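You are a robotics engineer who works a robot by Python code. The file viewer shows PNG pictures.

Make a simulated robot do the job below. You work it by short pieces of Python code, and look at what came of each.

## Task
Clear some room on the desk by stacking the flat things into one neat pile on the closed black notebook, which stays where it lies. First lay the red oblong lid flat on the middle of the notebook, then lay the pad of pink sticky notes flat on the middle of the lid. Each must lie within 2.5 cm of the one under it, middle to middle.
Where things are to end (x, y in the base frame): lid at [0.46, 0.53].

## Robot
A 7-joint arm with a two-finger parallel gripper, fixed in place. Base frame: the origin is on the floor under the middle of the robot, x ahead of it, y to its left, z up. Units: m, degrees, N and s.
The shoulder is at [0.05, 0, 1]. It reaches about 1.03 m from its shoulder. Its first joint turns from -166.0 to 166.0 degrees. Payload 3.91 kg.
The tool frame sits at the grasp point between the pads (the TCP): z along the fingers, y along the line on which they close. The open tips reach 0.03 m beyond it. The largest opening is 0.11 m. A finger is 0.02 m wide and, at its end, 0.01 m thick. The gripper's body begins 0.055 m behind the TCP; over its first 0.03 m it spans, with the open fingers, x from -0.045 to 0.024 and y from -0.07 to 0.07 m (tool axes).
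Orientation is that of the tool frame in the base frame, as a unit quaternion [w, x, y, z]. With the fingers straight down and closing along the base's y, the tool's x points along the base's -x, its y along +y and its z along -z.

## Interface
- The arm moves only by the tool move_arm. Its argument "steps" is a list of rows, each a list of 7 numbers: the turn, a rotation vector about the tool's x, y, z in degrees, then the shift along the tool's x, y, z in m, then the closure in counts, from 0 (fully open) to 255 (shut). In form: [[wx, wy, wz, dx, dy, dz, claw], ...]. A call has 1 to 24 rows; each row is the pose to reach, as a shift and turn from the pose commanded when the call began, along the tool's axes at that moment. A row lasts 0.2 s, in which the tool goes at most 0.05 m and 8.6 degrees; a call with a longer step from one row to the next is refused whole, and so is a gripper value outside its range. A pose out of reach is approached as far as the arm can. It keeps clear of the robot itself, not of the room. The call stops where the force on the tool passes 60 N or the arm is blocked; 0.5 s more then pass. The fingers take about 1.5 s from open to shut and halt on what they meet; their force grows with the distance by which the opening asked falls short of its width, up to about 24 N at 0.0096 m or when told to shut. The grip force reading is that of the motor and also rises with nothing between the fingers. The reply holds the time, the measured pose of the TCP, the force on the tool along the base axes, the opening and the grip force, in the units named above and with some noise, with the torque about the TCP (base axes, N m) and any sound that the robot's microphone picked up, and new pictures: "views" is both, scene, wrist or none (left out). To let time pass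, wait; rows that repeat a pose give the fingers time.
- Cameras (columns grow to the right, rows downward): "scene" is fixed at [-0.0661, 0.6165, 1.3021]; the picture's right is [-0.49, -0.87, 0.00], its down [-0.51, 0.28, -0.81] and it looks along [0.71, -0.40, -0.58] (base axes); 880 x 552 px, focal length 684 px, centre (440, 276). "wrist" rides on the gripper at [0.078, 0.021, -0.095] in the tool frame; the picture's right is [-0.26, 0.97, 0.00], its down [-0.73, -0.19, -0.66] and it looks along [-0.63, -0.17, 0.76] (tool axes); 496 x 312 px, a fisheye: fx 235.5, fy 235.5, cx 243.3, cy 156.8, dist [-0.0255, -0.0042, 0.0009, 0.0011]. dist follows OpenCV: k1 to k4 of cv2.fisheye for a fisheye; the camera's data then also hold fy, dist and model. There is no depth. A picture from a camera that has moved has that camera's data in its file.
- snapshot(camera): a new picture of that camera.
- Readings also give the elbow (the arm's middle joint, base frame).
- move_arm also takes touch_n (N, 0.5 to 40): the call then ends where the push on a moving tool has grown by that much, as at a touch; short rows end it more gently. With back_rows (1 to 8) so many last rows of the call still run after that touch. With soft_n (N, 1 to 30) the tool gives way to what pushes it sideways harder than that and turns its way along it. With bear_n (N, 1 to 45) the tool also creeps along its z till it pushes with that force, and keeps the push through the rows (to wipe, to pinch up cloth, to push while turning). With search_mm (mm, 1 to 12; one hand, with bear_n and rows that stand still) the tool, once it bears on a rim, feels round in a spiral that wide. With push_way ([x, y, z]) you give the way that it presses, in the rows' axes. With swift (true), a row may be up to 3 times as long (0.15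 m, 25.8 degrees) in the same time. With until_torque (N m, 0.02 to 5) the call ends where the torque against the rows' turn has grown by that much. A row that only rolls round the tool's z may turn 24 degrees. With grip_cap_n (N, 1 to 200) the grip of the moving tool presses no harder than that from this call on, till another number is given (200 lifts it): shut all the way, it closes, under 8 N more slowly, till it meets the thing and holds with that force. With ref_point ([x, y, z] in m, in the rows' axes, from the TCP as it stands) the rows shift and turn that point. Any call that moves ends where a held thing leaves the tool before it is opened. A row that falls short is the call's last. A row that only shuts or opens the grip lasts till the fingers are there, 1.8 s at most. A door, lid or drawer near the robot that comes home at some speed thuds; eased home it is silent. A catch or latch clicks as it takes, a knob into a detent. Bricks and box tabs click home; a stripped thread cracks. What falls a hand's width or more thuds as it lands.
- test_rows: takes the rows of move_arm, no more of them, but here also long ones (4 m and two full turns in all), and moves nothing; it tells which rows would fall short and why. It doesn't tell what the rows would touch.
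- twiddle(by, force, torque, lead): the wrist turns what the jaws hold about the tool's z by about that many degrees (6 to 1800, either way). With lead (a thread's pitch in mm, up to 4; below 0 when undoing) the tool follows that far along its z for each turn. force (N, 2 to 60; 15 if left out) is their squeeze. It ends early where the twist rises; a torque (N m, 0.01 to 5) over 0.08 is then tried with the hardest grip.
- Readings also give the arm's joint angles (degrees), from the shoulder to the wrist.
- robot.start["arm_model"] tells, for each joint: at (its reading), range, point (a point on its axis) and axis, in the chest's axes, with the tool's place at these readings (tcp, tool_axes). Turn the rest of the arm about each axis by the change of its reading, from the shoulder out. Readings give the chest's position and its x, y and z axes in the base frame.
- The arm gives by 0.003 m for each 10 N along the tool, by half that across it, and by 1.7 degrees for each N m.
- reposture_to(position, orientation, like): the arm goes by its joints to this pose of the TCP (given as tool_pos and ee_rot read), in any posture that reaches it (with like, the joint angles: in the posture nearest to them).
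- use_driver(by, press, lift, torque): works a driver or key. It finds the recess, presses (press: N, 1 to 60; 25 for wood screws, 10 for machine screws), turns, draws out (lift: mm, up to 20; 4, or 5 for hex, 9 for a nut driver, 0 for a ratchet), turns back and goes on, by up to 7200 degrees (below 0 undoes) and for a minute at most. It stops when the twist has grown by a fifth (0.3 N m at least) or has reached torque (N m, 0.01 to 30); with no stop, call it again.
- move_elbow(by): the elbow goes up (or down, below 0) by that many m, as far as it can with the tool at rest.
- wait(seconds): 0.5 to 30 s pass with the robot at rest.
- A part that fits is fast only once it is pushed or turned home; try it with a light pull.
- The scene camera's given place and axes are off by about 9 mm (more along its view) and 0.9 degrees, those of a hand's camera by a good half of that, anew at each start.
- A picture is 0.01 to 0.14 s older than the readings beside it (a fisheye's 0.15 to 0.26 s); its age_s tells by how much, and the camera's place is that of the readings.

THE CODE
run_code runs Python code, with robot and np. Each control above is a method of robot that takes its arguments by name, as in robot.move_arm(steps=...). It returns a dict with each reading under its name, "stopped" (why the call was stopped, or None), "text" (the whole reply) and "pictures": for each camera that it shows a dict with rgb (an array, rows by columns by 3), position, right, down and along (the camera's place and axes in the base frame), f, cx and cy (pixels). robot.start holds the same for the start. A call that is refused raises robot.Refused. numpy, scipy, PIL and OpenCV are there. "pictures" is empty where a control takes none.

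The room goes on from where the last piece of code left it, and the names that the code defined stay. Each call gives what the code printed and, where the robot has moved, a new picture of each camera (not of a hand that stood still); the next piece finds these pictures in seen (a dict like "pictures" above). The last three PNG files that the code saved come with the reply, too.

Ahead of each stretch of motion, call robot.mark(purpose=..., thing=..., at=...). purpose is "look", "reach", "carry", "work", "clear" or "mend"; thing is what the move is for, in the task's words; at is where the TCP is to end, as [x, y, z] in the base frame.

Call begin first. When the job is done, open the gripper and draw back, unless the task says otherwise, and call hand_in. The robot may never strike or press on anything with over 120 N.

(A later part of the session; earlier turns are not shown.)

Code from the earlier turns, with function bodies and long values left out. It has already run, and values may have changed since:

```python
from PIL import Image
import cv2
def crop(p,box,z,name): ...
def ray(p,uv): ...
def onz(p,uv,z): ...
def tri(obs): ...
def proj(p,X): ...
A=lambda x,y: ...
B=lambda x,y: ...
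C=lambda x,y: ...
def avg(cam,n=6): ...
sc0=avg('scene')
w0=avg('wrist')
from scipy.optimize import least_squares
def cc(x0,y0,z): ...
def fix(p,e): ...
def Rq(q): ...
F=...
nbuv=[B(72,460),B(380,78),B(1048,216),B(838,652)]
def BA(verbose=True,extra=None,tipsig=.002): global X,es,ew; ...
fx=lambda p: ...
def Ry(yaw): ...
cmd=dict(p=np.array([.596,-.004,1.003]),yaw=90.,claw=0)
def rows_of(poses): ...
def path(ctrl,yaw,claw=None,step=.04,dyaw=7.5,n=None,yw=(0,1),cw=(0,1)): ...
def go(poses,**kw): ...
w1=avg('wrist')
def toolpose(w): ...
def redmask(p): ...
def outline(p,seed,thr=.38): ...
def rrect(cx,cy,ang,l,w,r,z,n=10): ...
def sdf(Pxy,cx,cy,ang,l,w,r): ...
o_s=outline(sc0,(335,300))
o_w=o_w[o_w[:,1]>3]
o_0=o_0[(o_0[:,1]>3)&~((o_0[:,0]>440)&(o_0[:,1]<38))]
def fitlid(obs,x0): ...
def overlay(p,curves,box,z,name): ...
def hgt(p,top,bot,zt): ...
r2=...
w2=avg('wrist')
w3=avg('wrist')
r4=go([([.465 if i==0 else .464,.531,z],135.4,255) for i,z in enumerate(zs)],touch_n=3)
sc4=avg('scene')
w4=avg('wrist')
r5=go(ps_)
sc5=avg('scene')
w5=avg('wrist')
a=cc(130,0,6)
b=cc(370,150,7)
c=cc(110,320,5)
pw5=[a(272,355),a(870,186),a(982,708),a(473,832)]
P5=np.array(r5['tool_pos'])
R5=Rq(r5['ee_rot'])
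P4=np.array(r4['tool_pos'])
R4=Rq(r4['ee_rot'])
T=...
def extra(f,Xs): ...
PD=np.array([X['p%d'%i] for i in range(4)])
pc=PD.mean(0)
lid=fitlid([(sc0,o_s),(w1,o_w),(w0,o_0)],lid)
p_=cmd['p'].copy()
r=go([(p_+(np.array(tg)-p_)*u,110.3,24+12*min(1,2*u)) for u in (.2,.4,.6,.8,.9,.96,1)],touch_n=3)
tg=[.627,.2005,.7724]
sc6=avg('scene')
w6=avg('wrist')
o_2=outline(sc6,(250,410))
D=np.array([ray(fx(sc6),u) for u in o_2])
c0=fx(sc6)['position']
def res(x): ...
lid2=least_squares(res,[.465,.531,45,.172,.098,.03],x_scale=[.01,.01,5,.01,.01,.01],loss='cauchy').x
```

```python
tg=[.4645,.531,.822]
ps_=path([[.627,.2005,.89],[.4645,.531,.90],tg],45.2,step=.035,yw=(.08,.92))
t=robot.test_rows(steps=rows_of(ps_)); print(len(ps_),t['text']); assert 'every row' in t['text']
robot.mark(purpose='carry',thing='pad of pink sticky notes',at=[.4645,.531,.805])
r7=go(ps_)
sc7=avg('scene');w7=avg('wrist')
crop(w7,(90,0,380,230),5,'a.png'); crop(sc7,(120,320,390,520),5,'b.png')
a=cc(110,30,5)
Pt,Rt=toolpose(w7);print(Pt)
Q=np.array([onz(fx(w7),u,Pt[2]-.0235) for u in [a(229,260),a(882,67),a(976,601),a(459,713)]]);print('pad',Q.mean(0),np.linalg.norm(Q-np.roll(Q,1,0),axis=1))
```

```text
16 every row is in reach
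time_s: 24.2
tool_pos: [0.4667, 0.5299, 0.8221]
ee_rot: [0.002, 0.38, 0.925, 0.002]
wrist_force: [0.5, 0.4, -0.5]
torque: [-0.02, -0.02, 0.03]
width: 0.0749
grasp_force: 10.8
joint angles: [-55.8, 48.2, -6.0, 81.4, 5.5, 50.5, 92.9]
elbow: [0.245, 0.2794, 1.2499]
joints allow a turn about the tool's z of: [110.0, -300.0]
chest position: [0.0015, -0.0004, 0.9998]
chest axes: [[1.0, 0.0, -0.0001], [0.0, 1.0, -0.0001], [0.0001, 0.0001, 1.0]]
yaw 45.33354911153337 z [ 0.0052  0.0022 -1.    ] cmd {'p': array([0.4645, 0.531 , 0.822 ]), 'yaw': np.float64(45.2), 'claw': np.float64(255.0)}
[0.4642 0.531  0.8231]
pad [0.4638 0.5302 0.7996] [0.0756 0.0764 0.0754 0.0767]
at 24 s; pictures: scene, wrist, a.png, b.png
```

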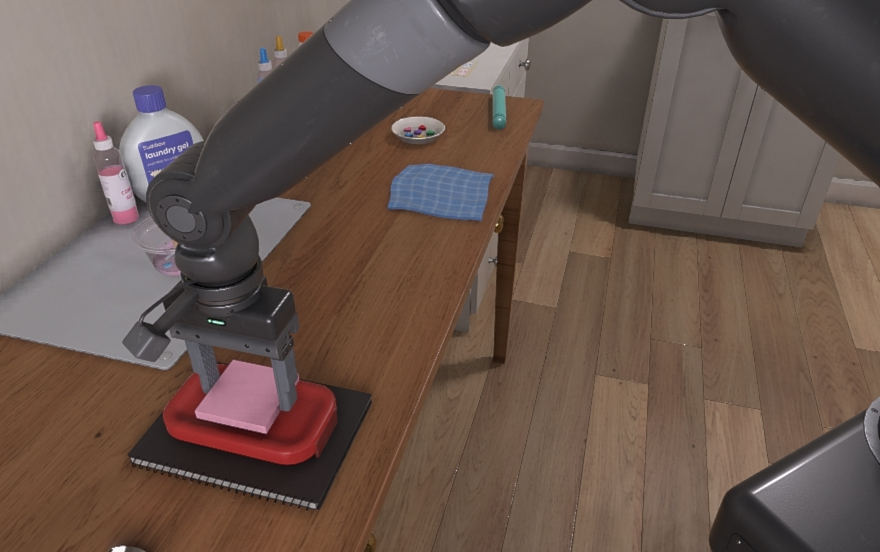

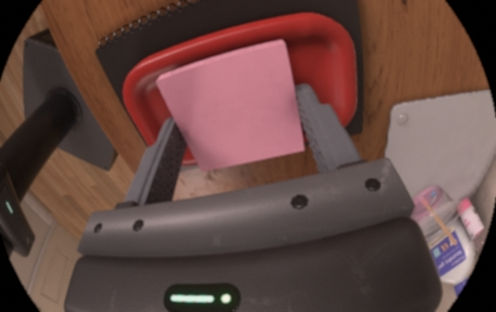

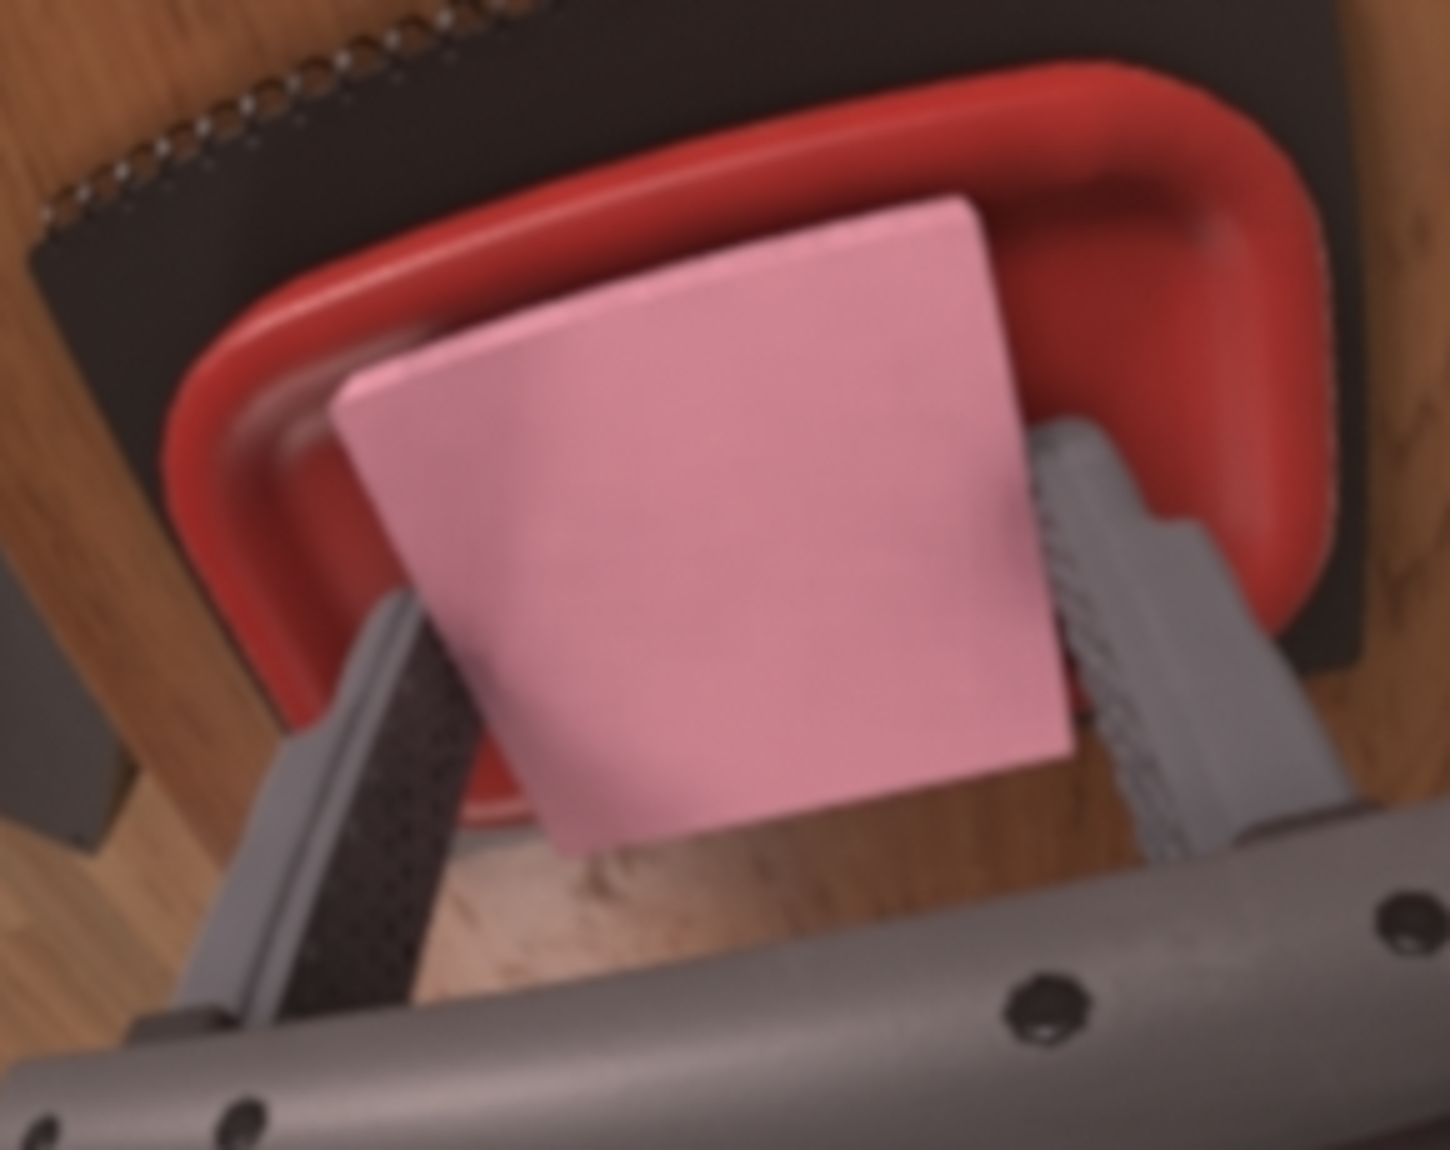

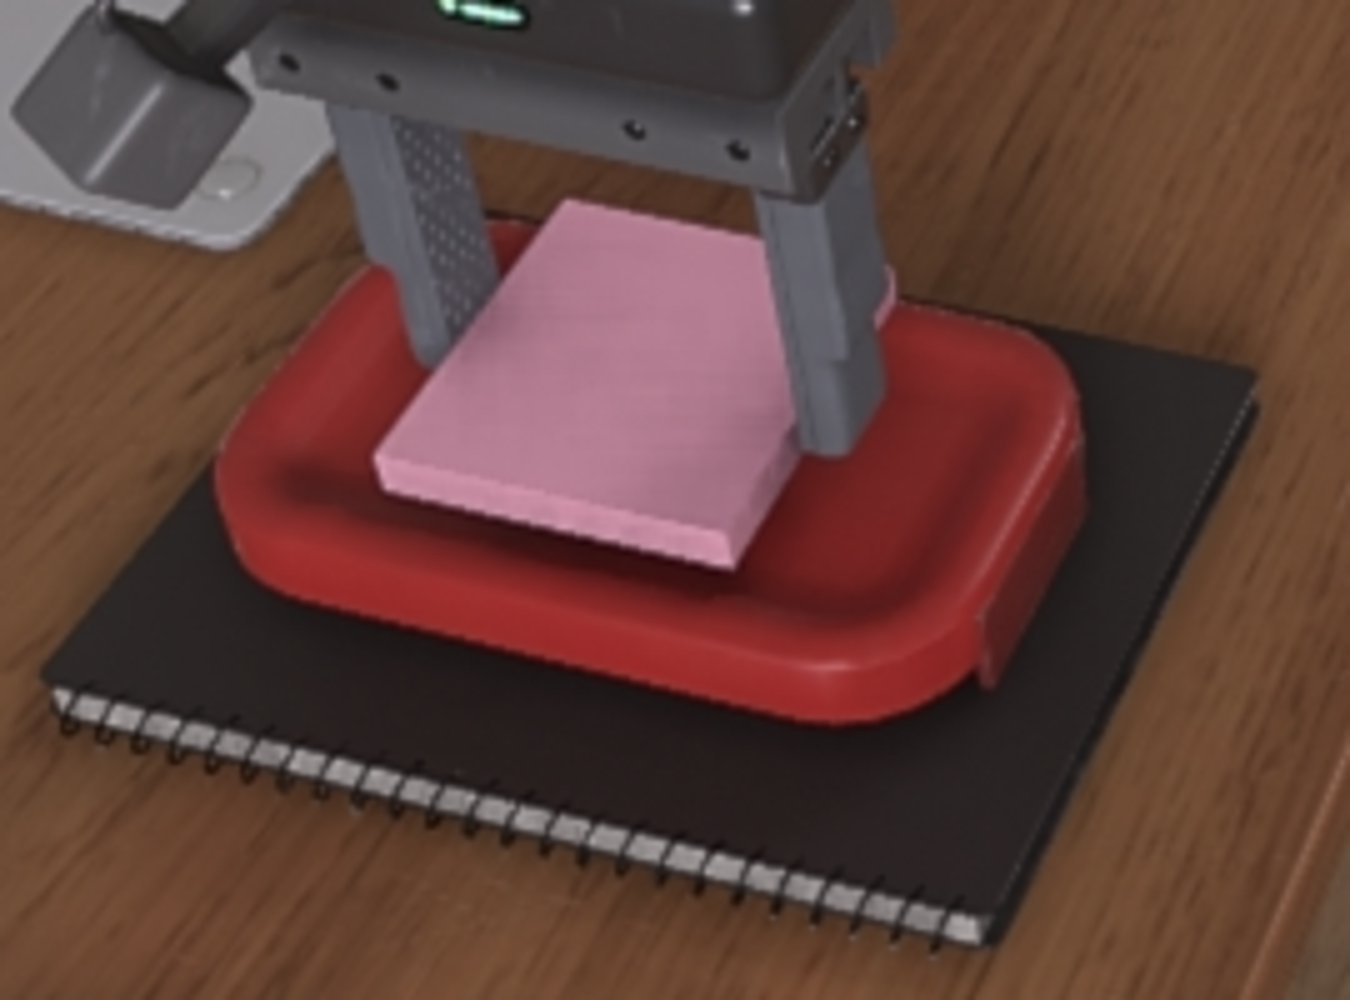

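```python
robot.mark(purpose='carry',thing='pad of pink sticky notes',at=[.465,.531,.805])
zs=[.818,.814,.811,.809,.8075,.806,.8045,.803,.8015,.800,.7985]
r8=go([([.465,.5313,z],45.2,255) for z in zs],touch_n=2.5)
sc8=avg('scene');w8=avg('wrist')
crop(w8,(70,0,400,230),4,'a.png'); crop(sc8,(120,320,390,520),5,'b.png')
```

```text
time_s: 25.8
tool_pos: [0.4652, 0.5317, 0.812]
ee_rot: [0.001, 0.38, 0.925, 0.001]
wrist_force: [-0.1, -0.1, -1.1]
torque: [0.01, -0.01, 0.01]
width: 0.0749
grasp_force: 10.7
joint angles: [-55.7, 49.3, -5.8, 81.2, 5.7, 49.7, 92.9]
elbow: [0.2466, 0.2812, 1.2454]
joints allow a turn about the tool's z of: [110.0, -300.0]
chest position: [0.0015, -0.0004, 0.9998]
chest axes: [[1.0, 0.0, 0.0], [0.0, 1.0, -0.0001], [0.0, 0.0001, 1.0]]
stopped in row 5: the force on the tool changed by as much as was asked; the commanded pose now lies on the row's line, as far along as the tool got
yaw 45.33330462089458 z [ 0.0026  0.0011 -1.    ] cmd {'p': array([0.4652, 0.5317, 0.812 ]), 'yaw': 45.2, 'claw': 255}
at 26 s; pictures: scene, wrist, a.png, b.png
```

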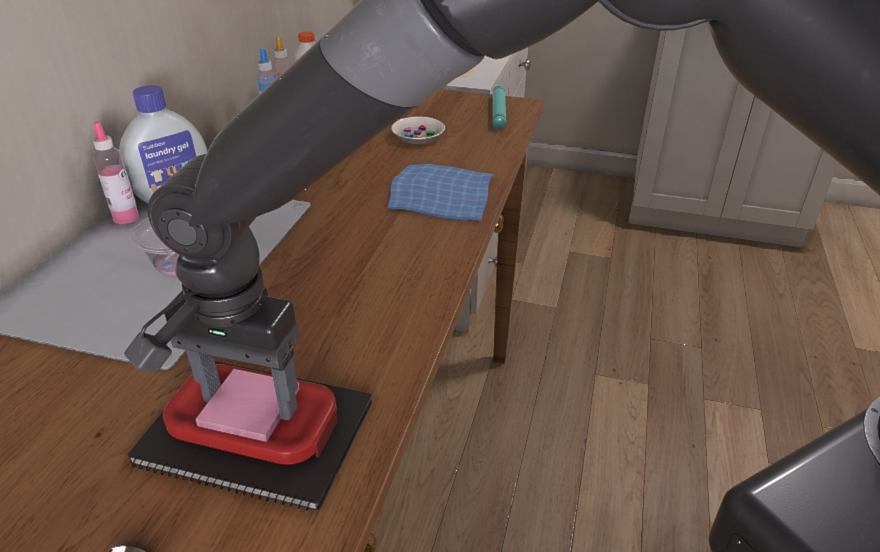

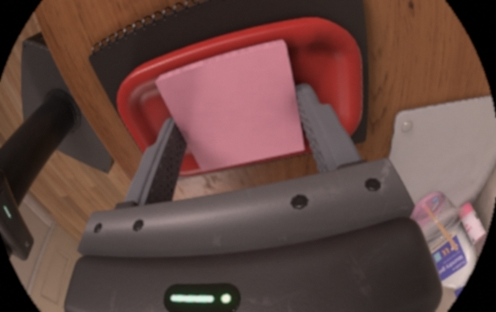

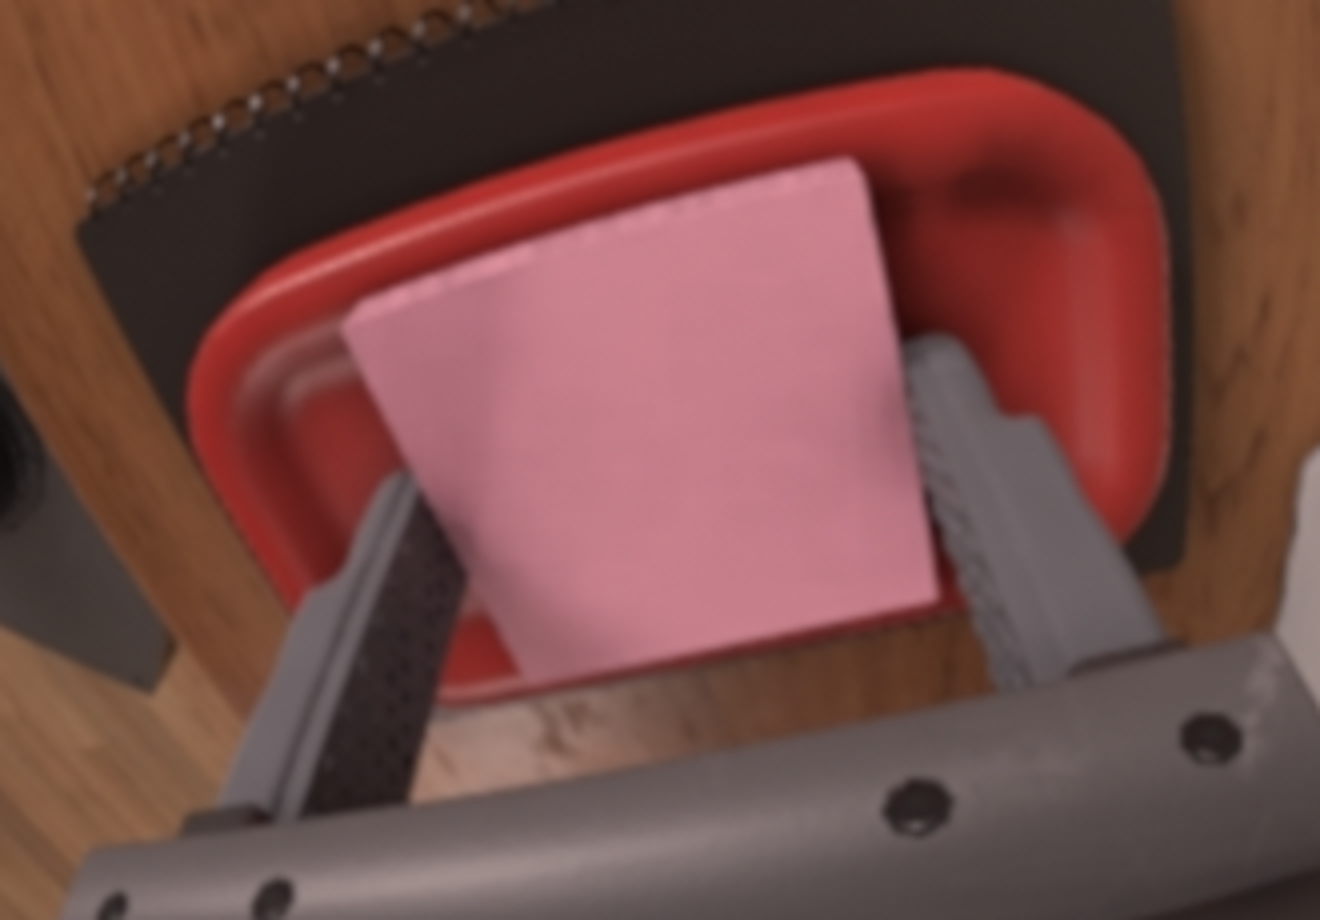

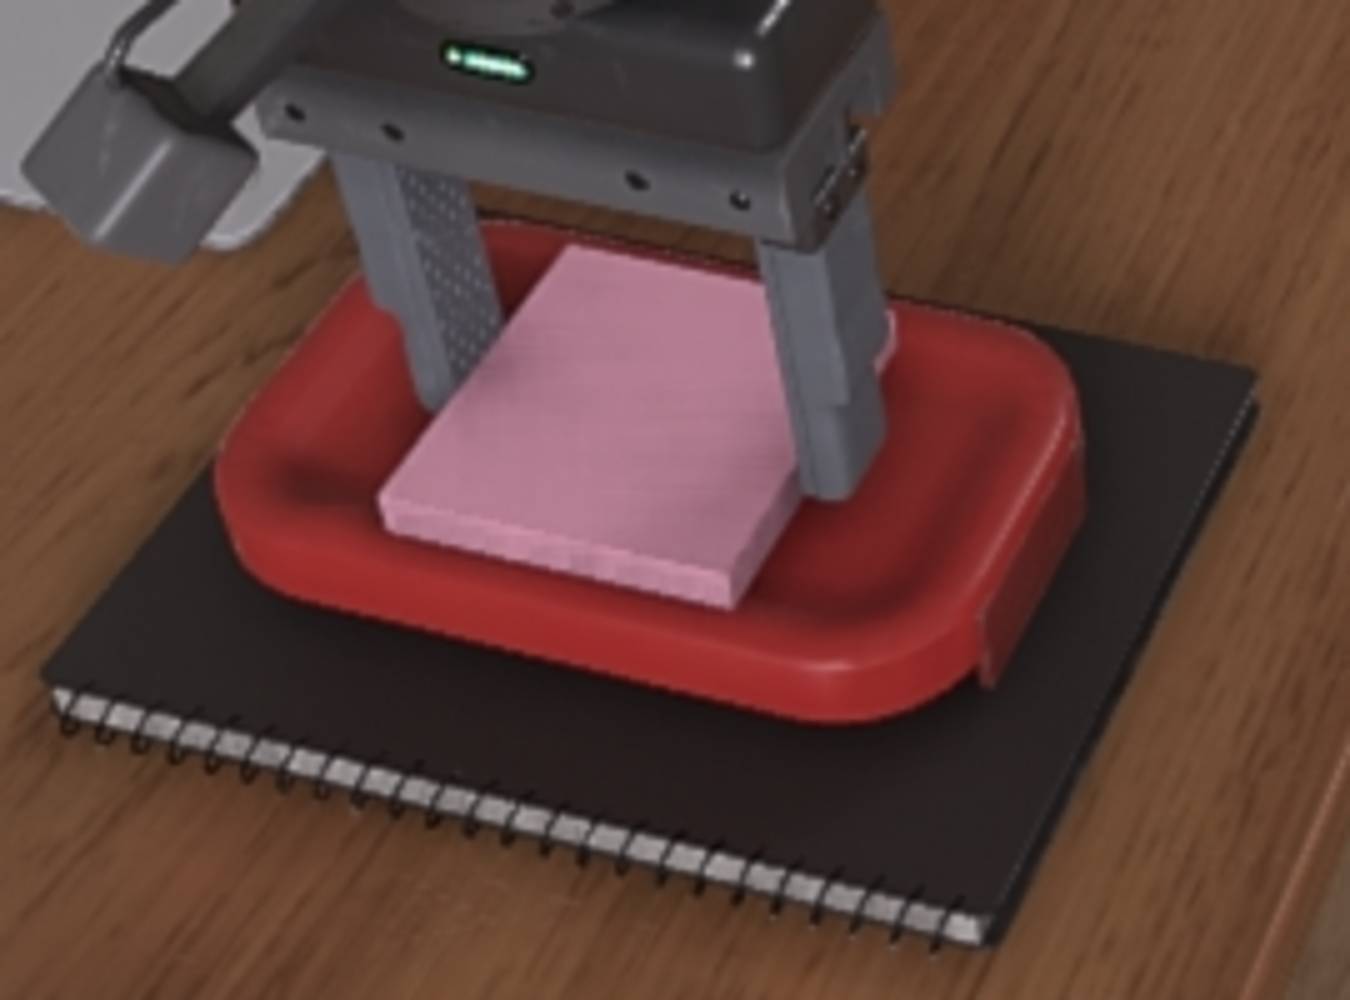

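```python
Pt,Rt=toolpose(w8);print(Pt,toolpose(w6)[0])
def clean(p,seed):
    o=outline(p,seed,.33); im=p['rgb'].astype(int); keep=[]
    for u in o:
        x,y=int(round(u[0])),int(round(u[1])); 
        keep.append(cv2.pointPolygonTest(np.array([[150,72],[290,34],[325,85],[352,140],[340,200],[190,200],[180,170],[135,165],[150,120]],np.float32),(float(u[0]),float(u[1])),False)<0)
    return o[np.array(keep)]
o7=clean(w7,(320,40));o8=clean(w8,(320,40))
l3=fitlid([(sc6,o_2),(w7,o7),(w8,o8)],[.465,.531,45,.172,.098,.03,.775,.016])
b=cc(120,320,5)
for uw,us in zip([a(229,260),a(882,67),a(976,601)],[b(729,573),b(378,494),b(571,244)]): print('pad top',tri([(fx(w8),uw),(fx(sc8),us)]))
c=cc(70,0,4)
print('nb',tri([(fx(w8),c(74,230)),(fx(sc0),nbuv[3])]),tri([(fx(w8),c(1184,568)),(fx(sc0),nbuv[1])]))
print('pad h',hgt(fx(sc8),b(729,573),b(735,611),.788))
crop(sc8,(185,400,305,460),11,'a.png')
print('pad shift in hand',np.abs(w8['rgb'][60:150,180:280].astype(float)-w7['rgb'][60:150,180:280]).mean())
overlay(w8,[rrect(*l3[:6],l3[6]-.003)],(70,0,400,230),4,'b.png')
```

```text
[0.4646 0.5323 0.8119] [0.6281 0.202  0.7723]
[ 0.4643  0.5328 45.0728  0.1692  0.0948  0.03    0.7799  0.0203] 0.4609582840660589
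pad top (array([0.4105, 0.5319, 0.7894]), [np.float64(0.0005725162320922657), np.float64(0.0005725162320920545)])
pad top (array([0.4638, 0.5861, 0.7893]), [np.float64(0.0007136424637575617), np.float64(0.0007136424637576862)])
pad top (array([0.5167, 0.533 , 0.7887]), [np.float64(0.000647564702306959), np.float64(0.0006475647023069903)])
nb (array([0.34  , 0.5082, 0.7506]), [np.float64(0.00044161597314911524), np.float64(0.00044161597314923006)]) (array([0.5838, 0.5537, 0.7572]), [np.float64(0.0008774483996885228), np.float64(0.0008774483996883686)])
pad h 0.011000000000000001
pad shift in hand 2.248222222222222
at 26 s; pictures: a.png, b.png
```

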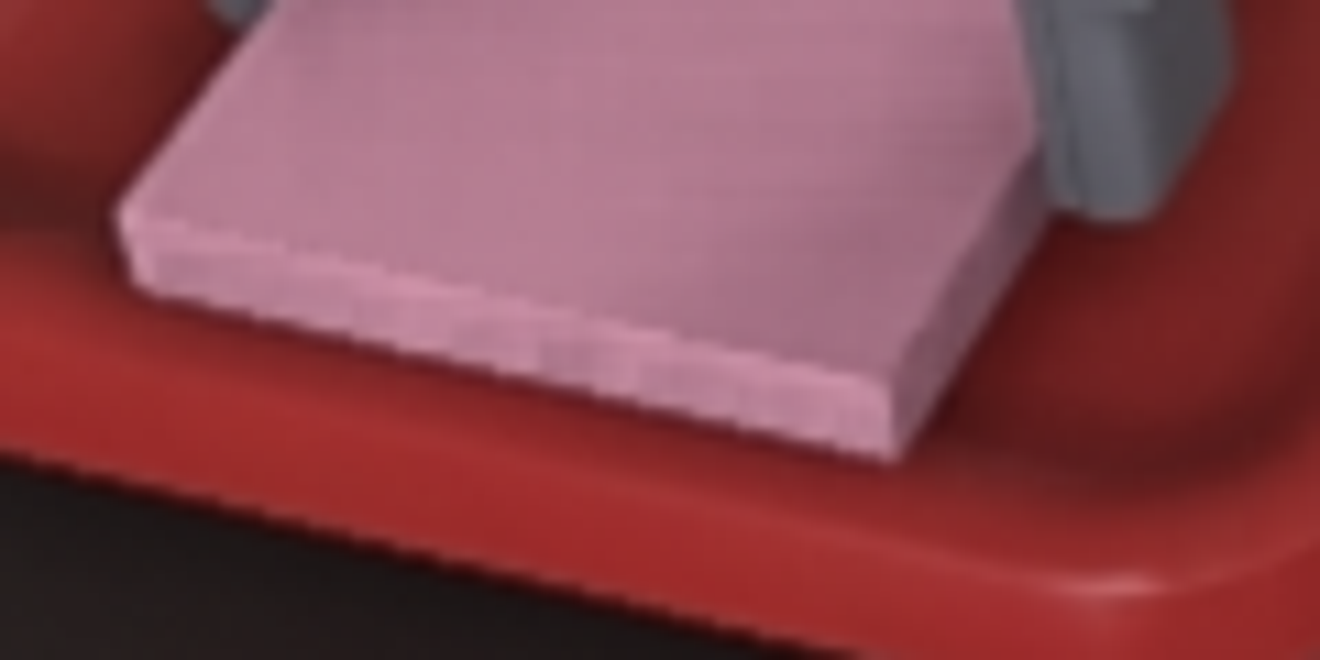

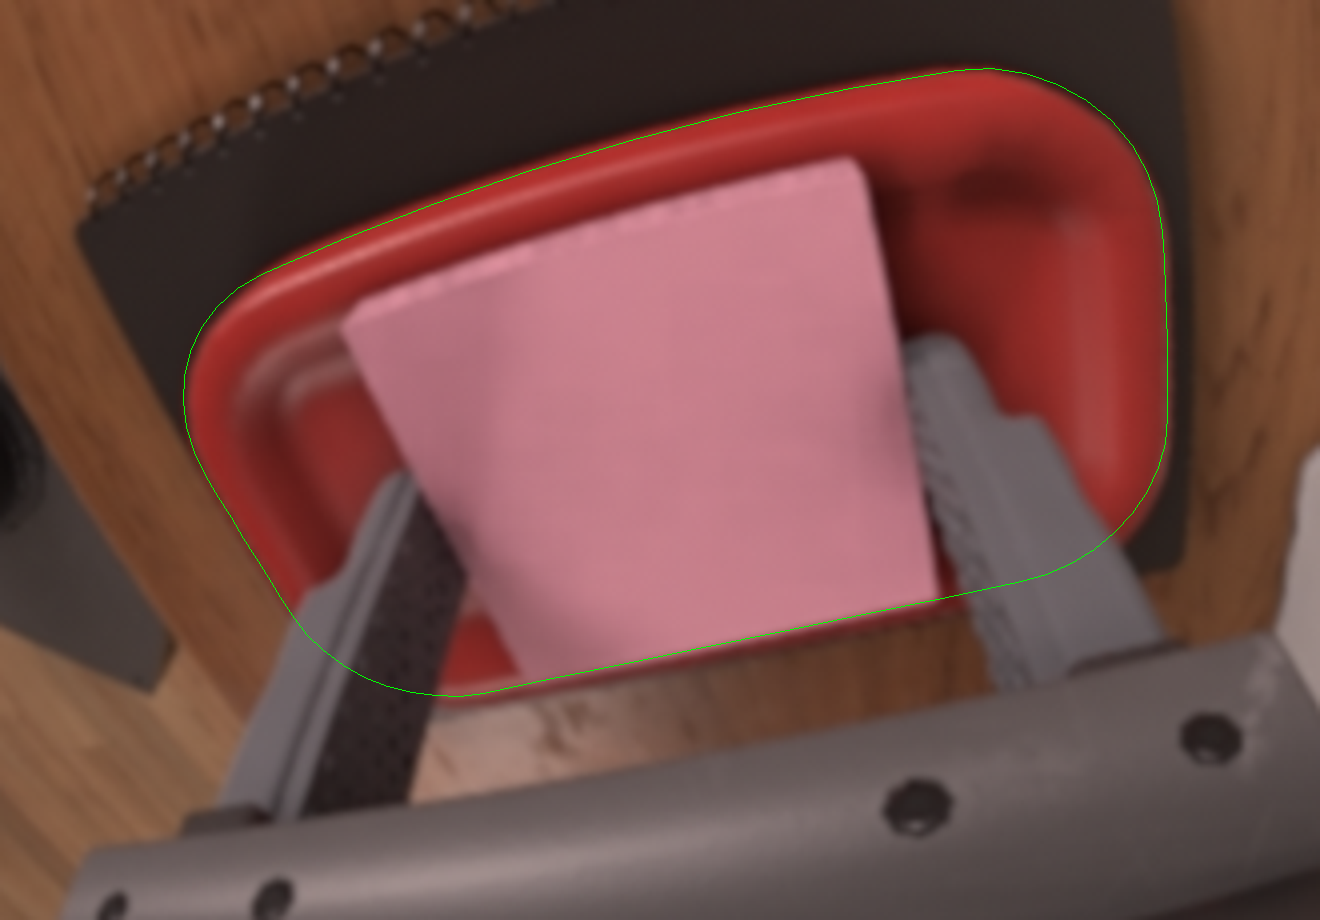

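```python
p_=cmd['p'].copy(); tg=[.46,.47,.94]
robot.mark(purpose='clear',thing='pad of pink sticky notes',at=tg)
cmd['claw']=36
ps_=[(p_,45.2,36)]+path([p_+[0,0,.09],tg],45.2,claw=0,step=.03,cw=(.2,.7))
r9=go(ps_)
sc9=avg('scene');w9=avg('wrist')
crop(sc9,(120,340,390,520),5,'a.png');crop(w9,(0,0,496,312),3,'b.png')
Image.fromarray(np.clip(np.abs(sc9['rgb'].astype(int)-sc0['rgb'])*4,0,255).astype(np.uint8)).save('c.png')
```

```text
time_s: 28.2
tool_pos: [0.46, 0.4698, 0.941]
ee_rot: [0.001, 0.379, 0.925, 0.003]
wrist_force: [-0.8, 0.5, 0.7]
torque: [-0.01, -0.02, -0.01]
width: 0.11
grasp_force: 0.0
joint angles: [-53.9, 33.6, -7.1, 89.3, 4.6, 57.1, 90.2]
elbow: [0.213, 0.2125, 1.3285]
joints allow a turn about the tool's z of: [120.0, -310.0]
chest position: [0.0015, -0.0004, 0.9998]
chest axes: [[1.0, 0.0, -0.0001], [0.0, 1.0, -0.0001], [0.0001, 0.0001, 1.0]]
yaw 45.43918119389329 z [ 0.0041  0.0048 -1.    ] cmd {'p': array([0.46, 0.47, 0.94]), 'yaw': np.float64(45.2), 'claw': np.float64(0.0)}
at 28 s; pictures: scene, wrist, a.png, b.png, c.png
```

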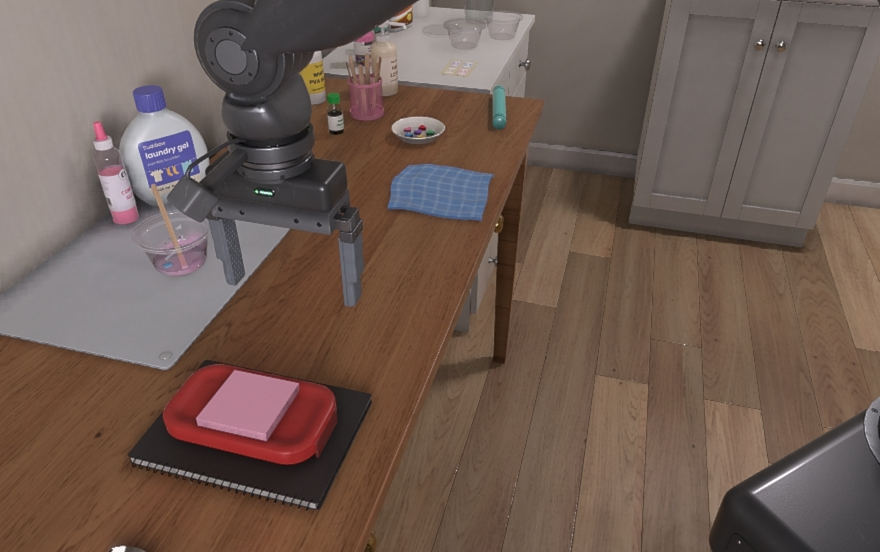

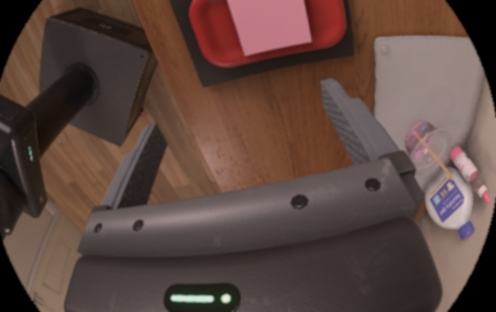

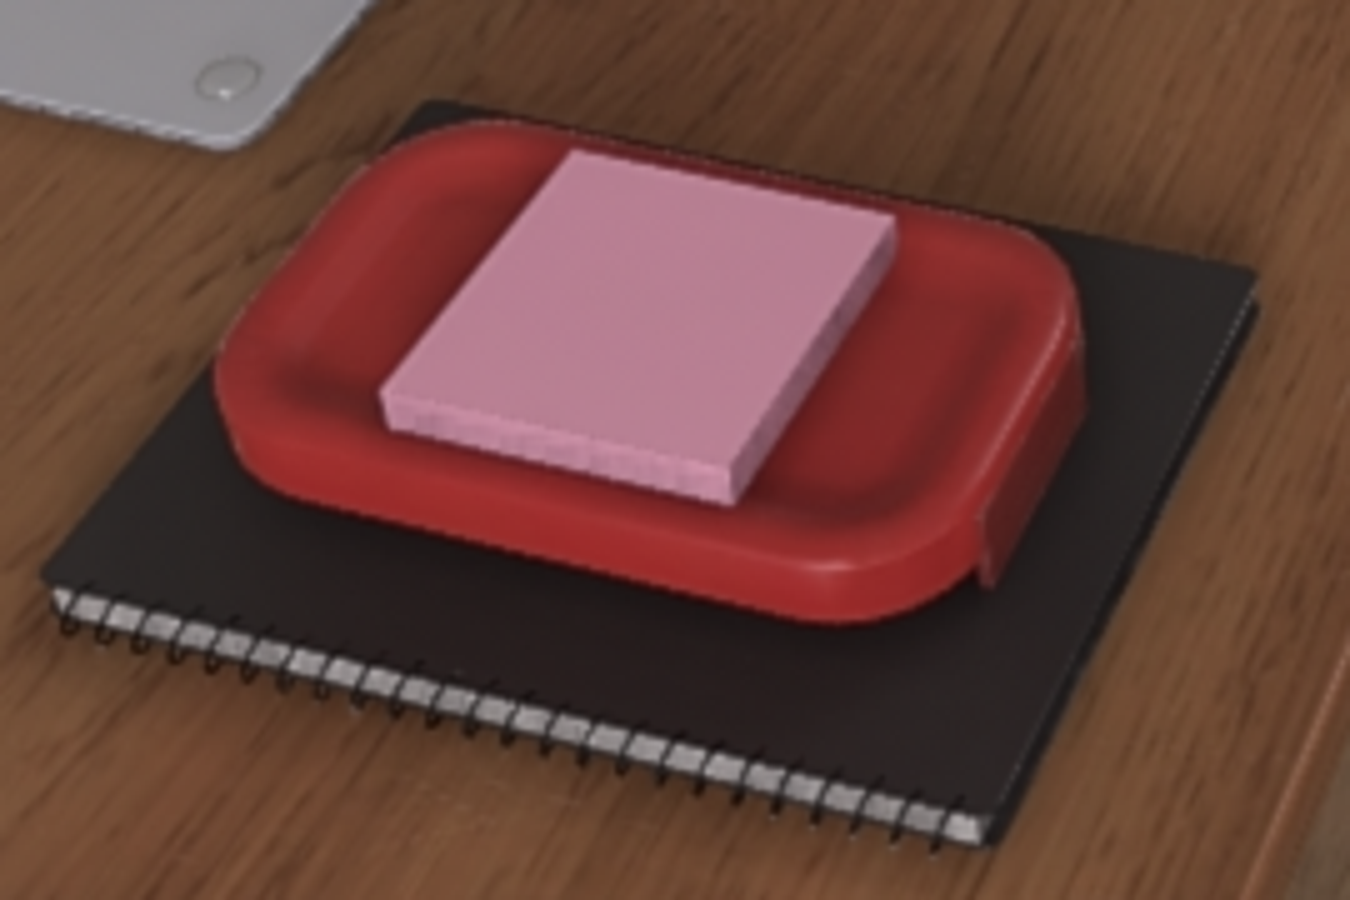

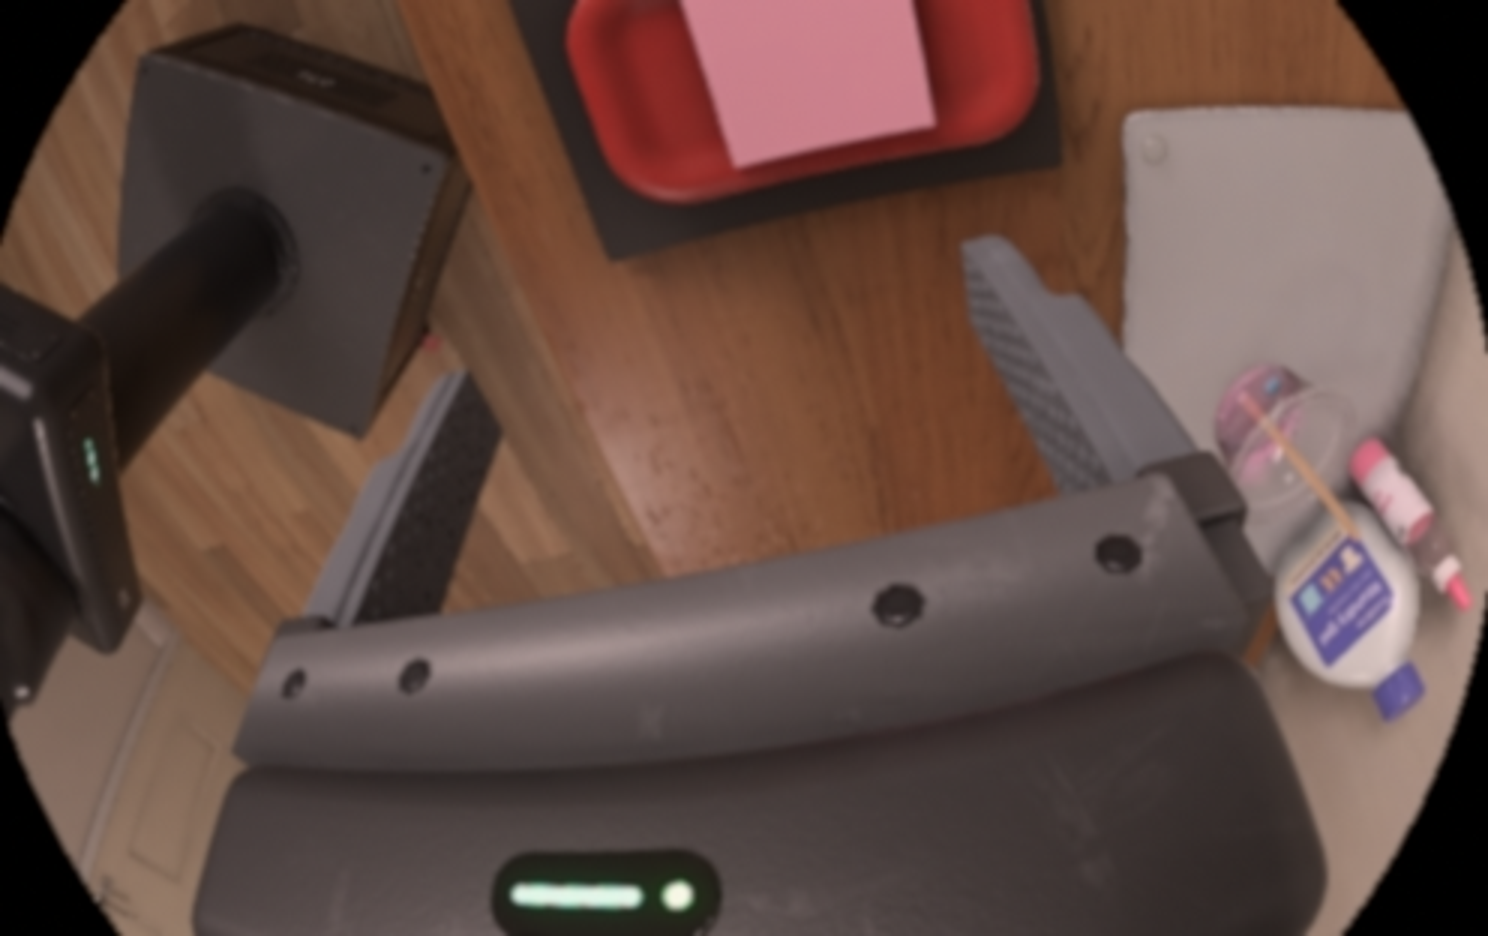

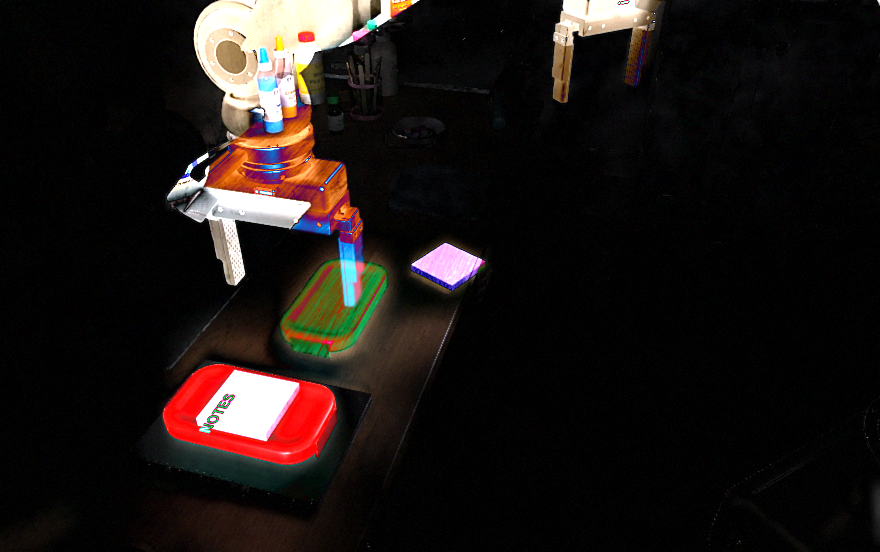

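Request:
hand_in()

```text
Handed in.
```

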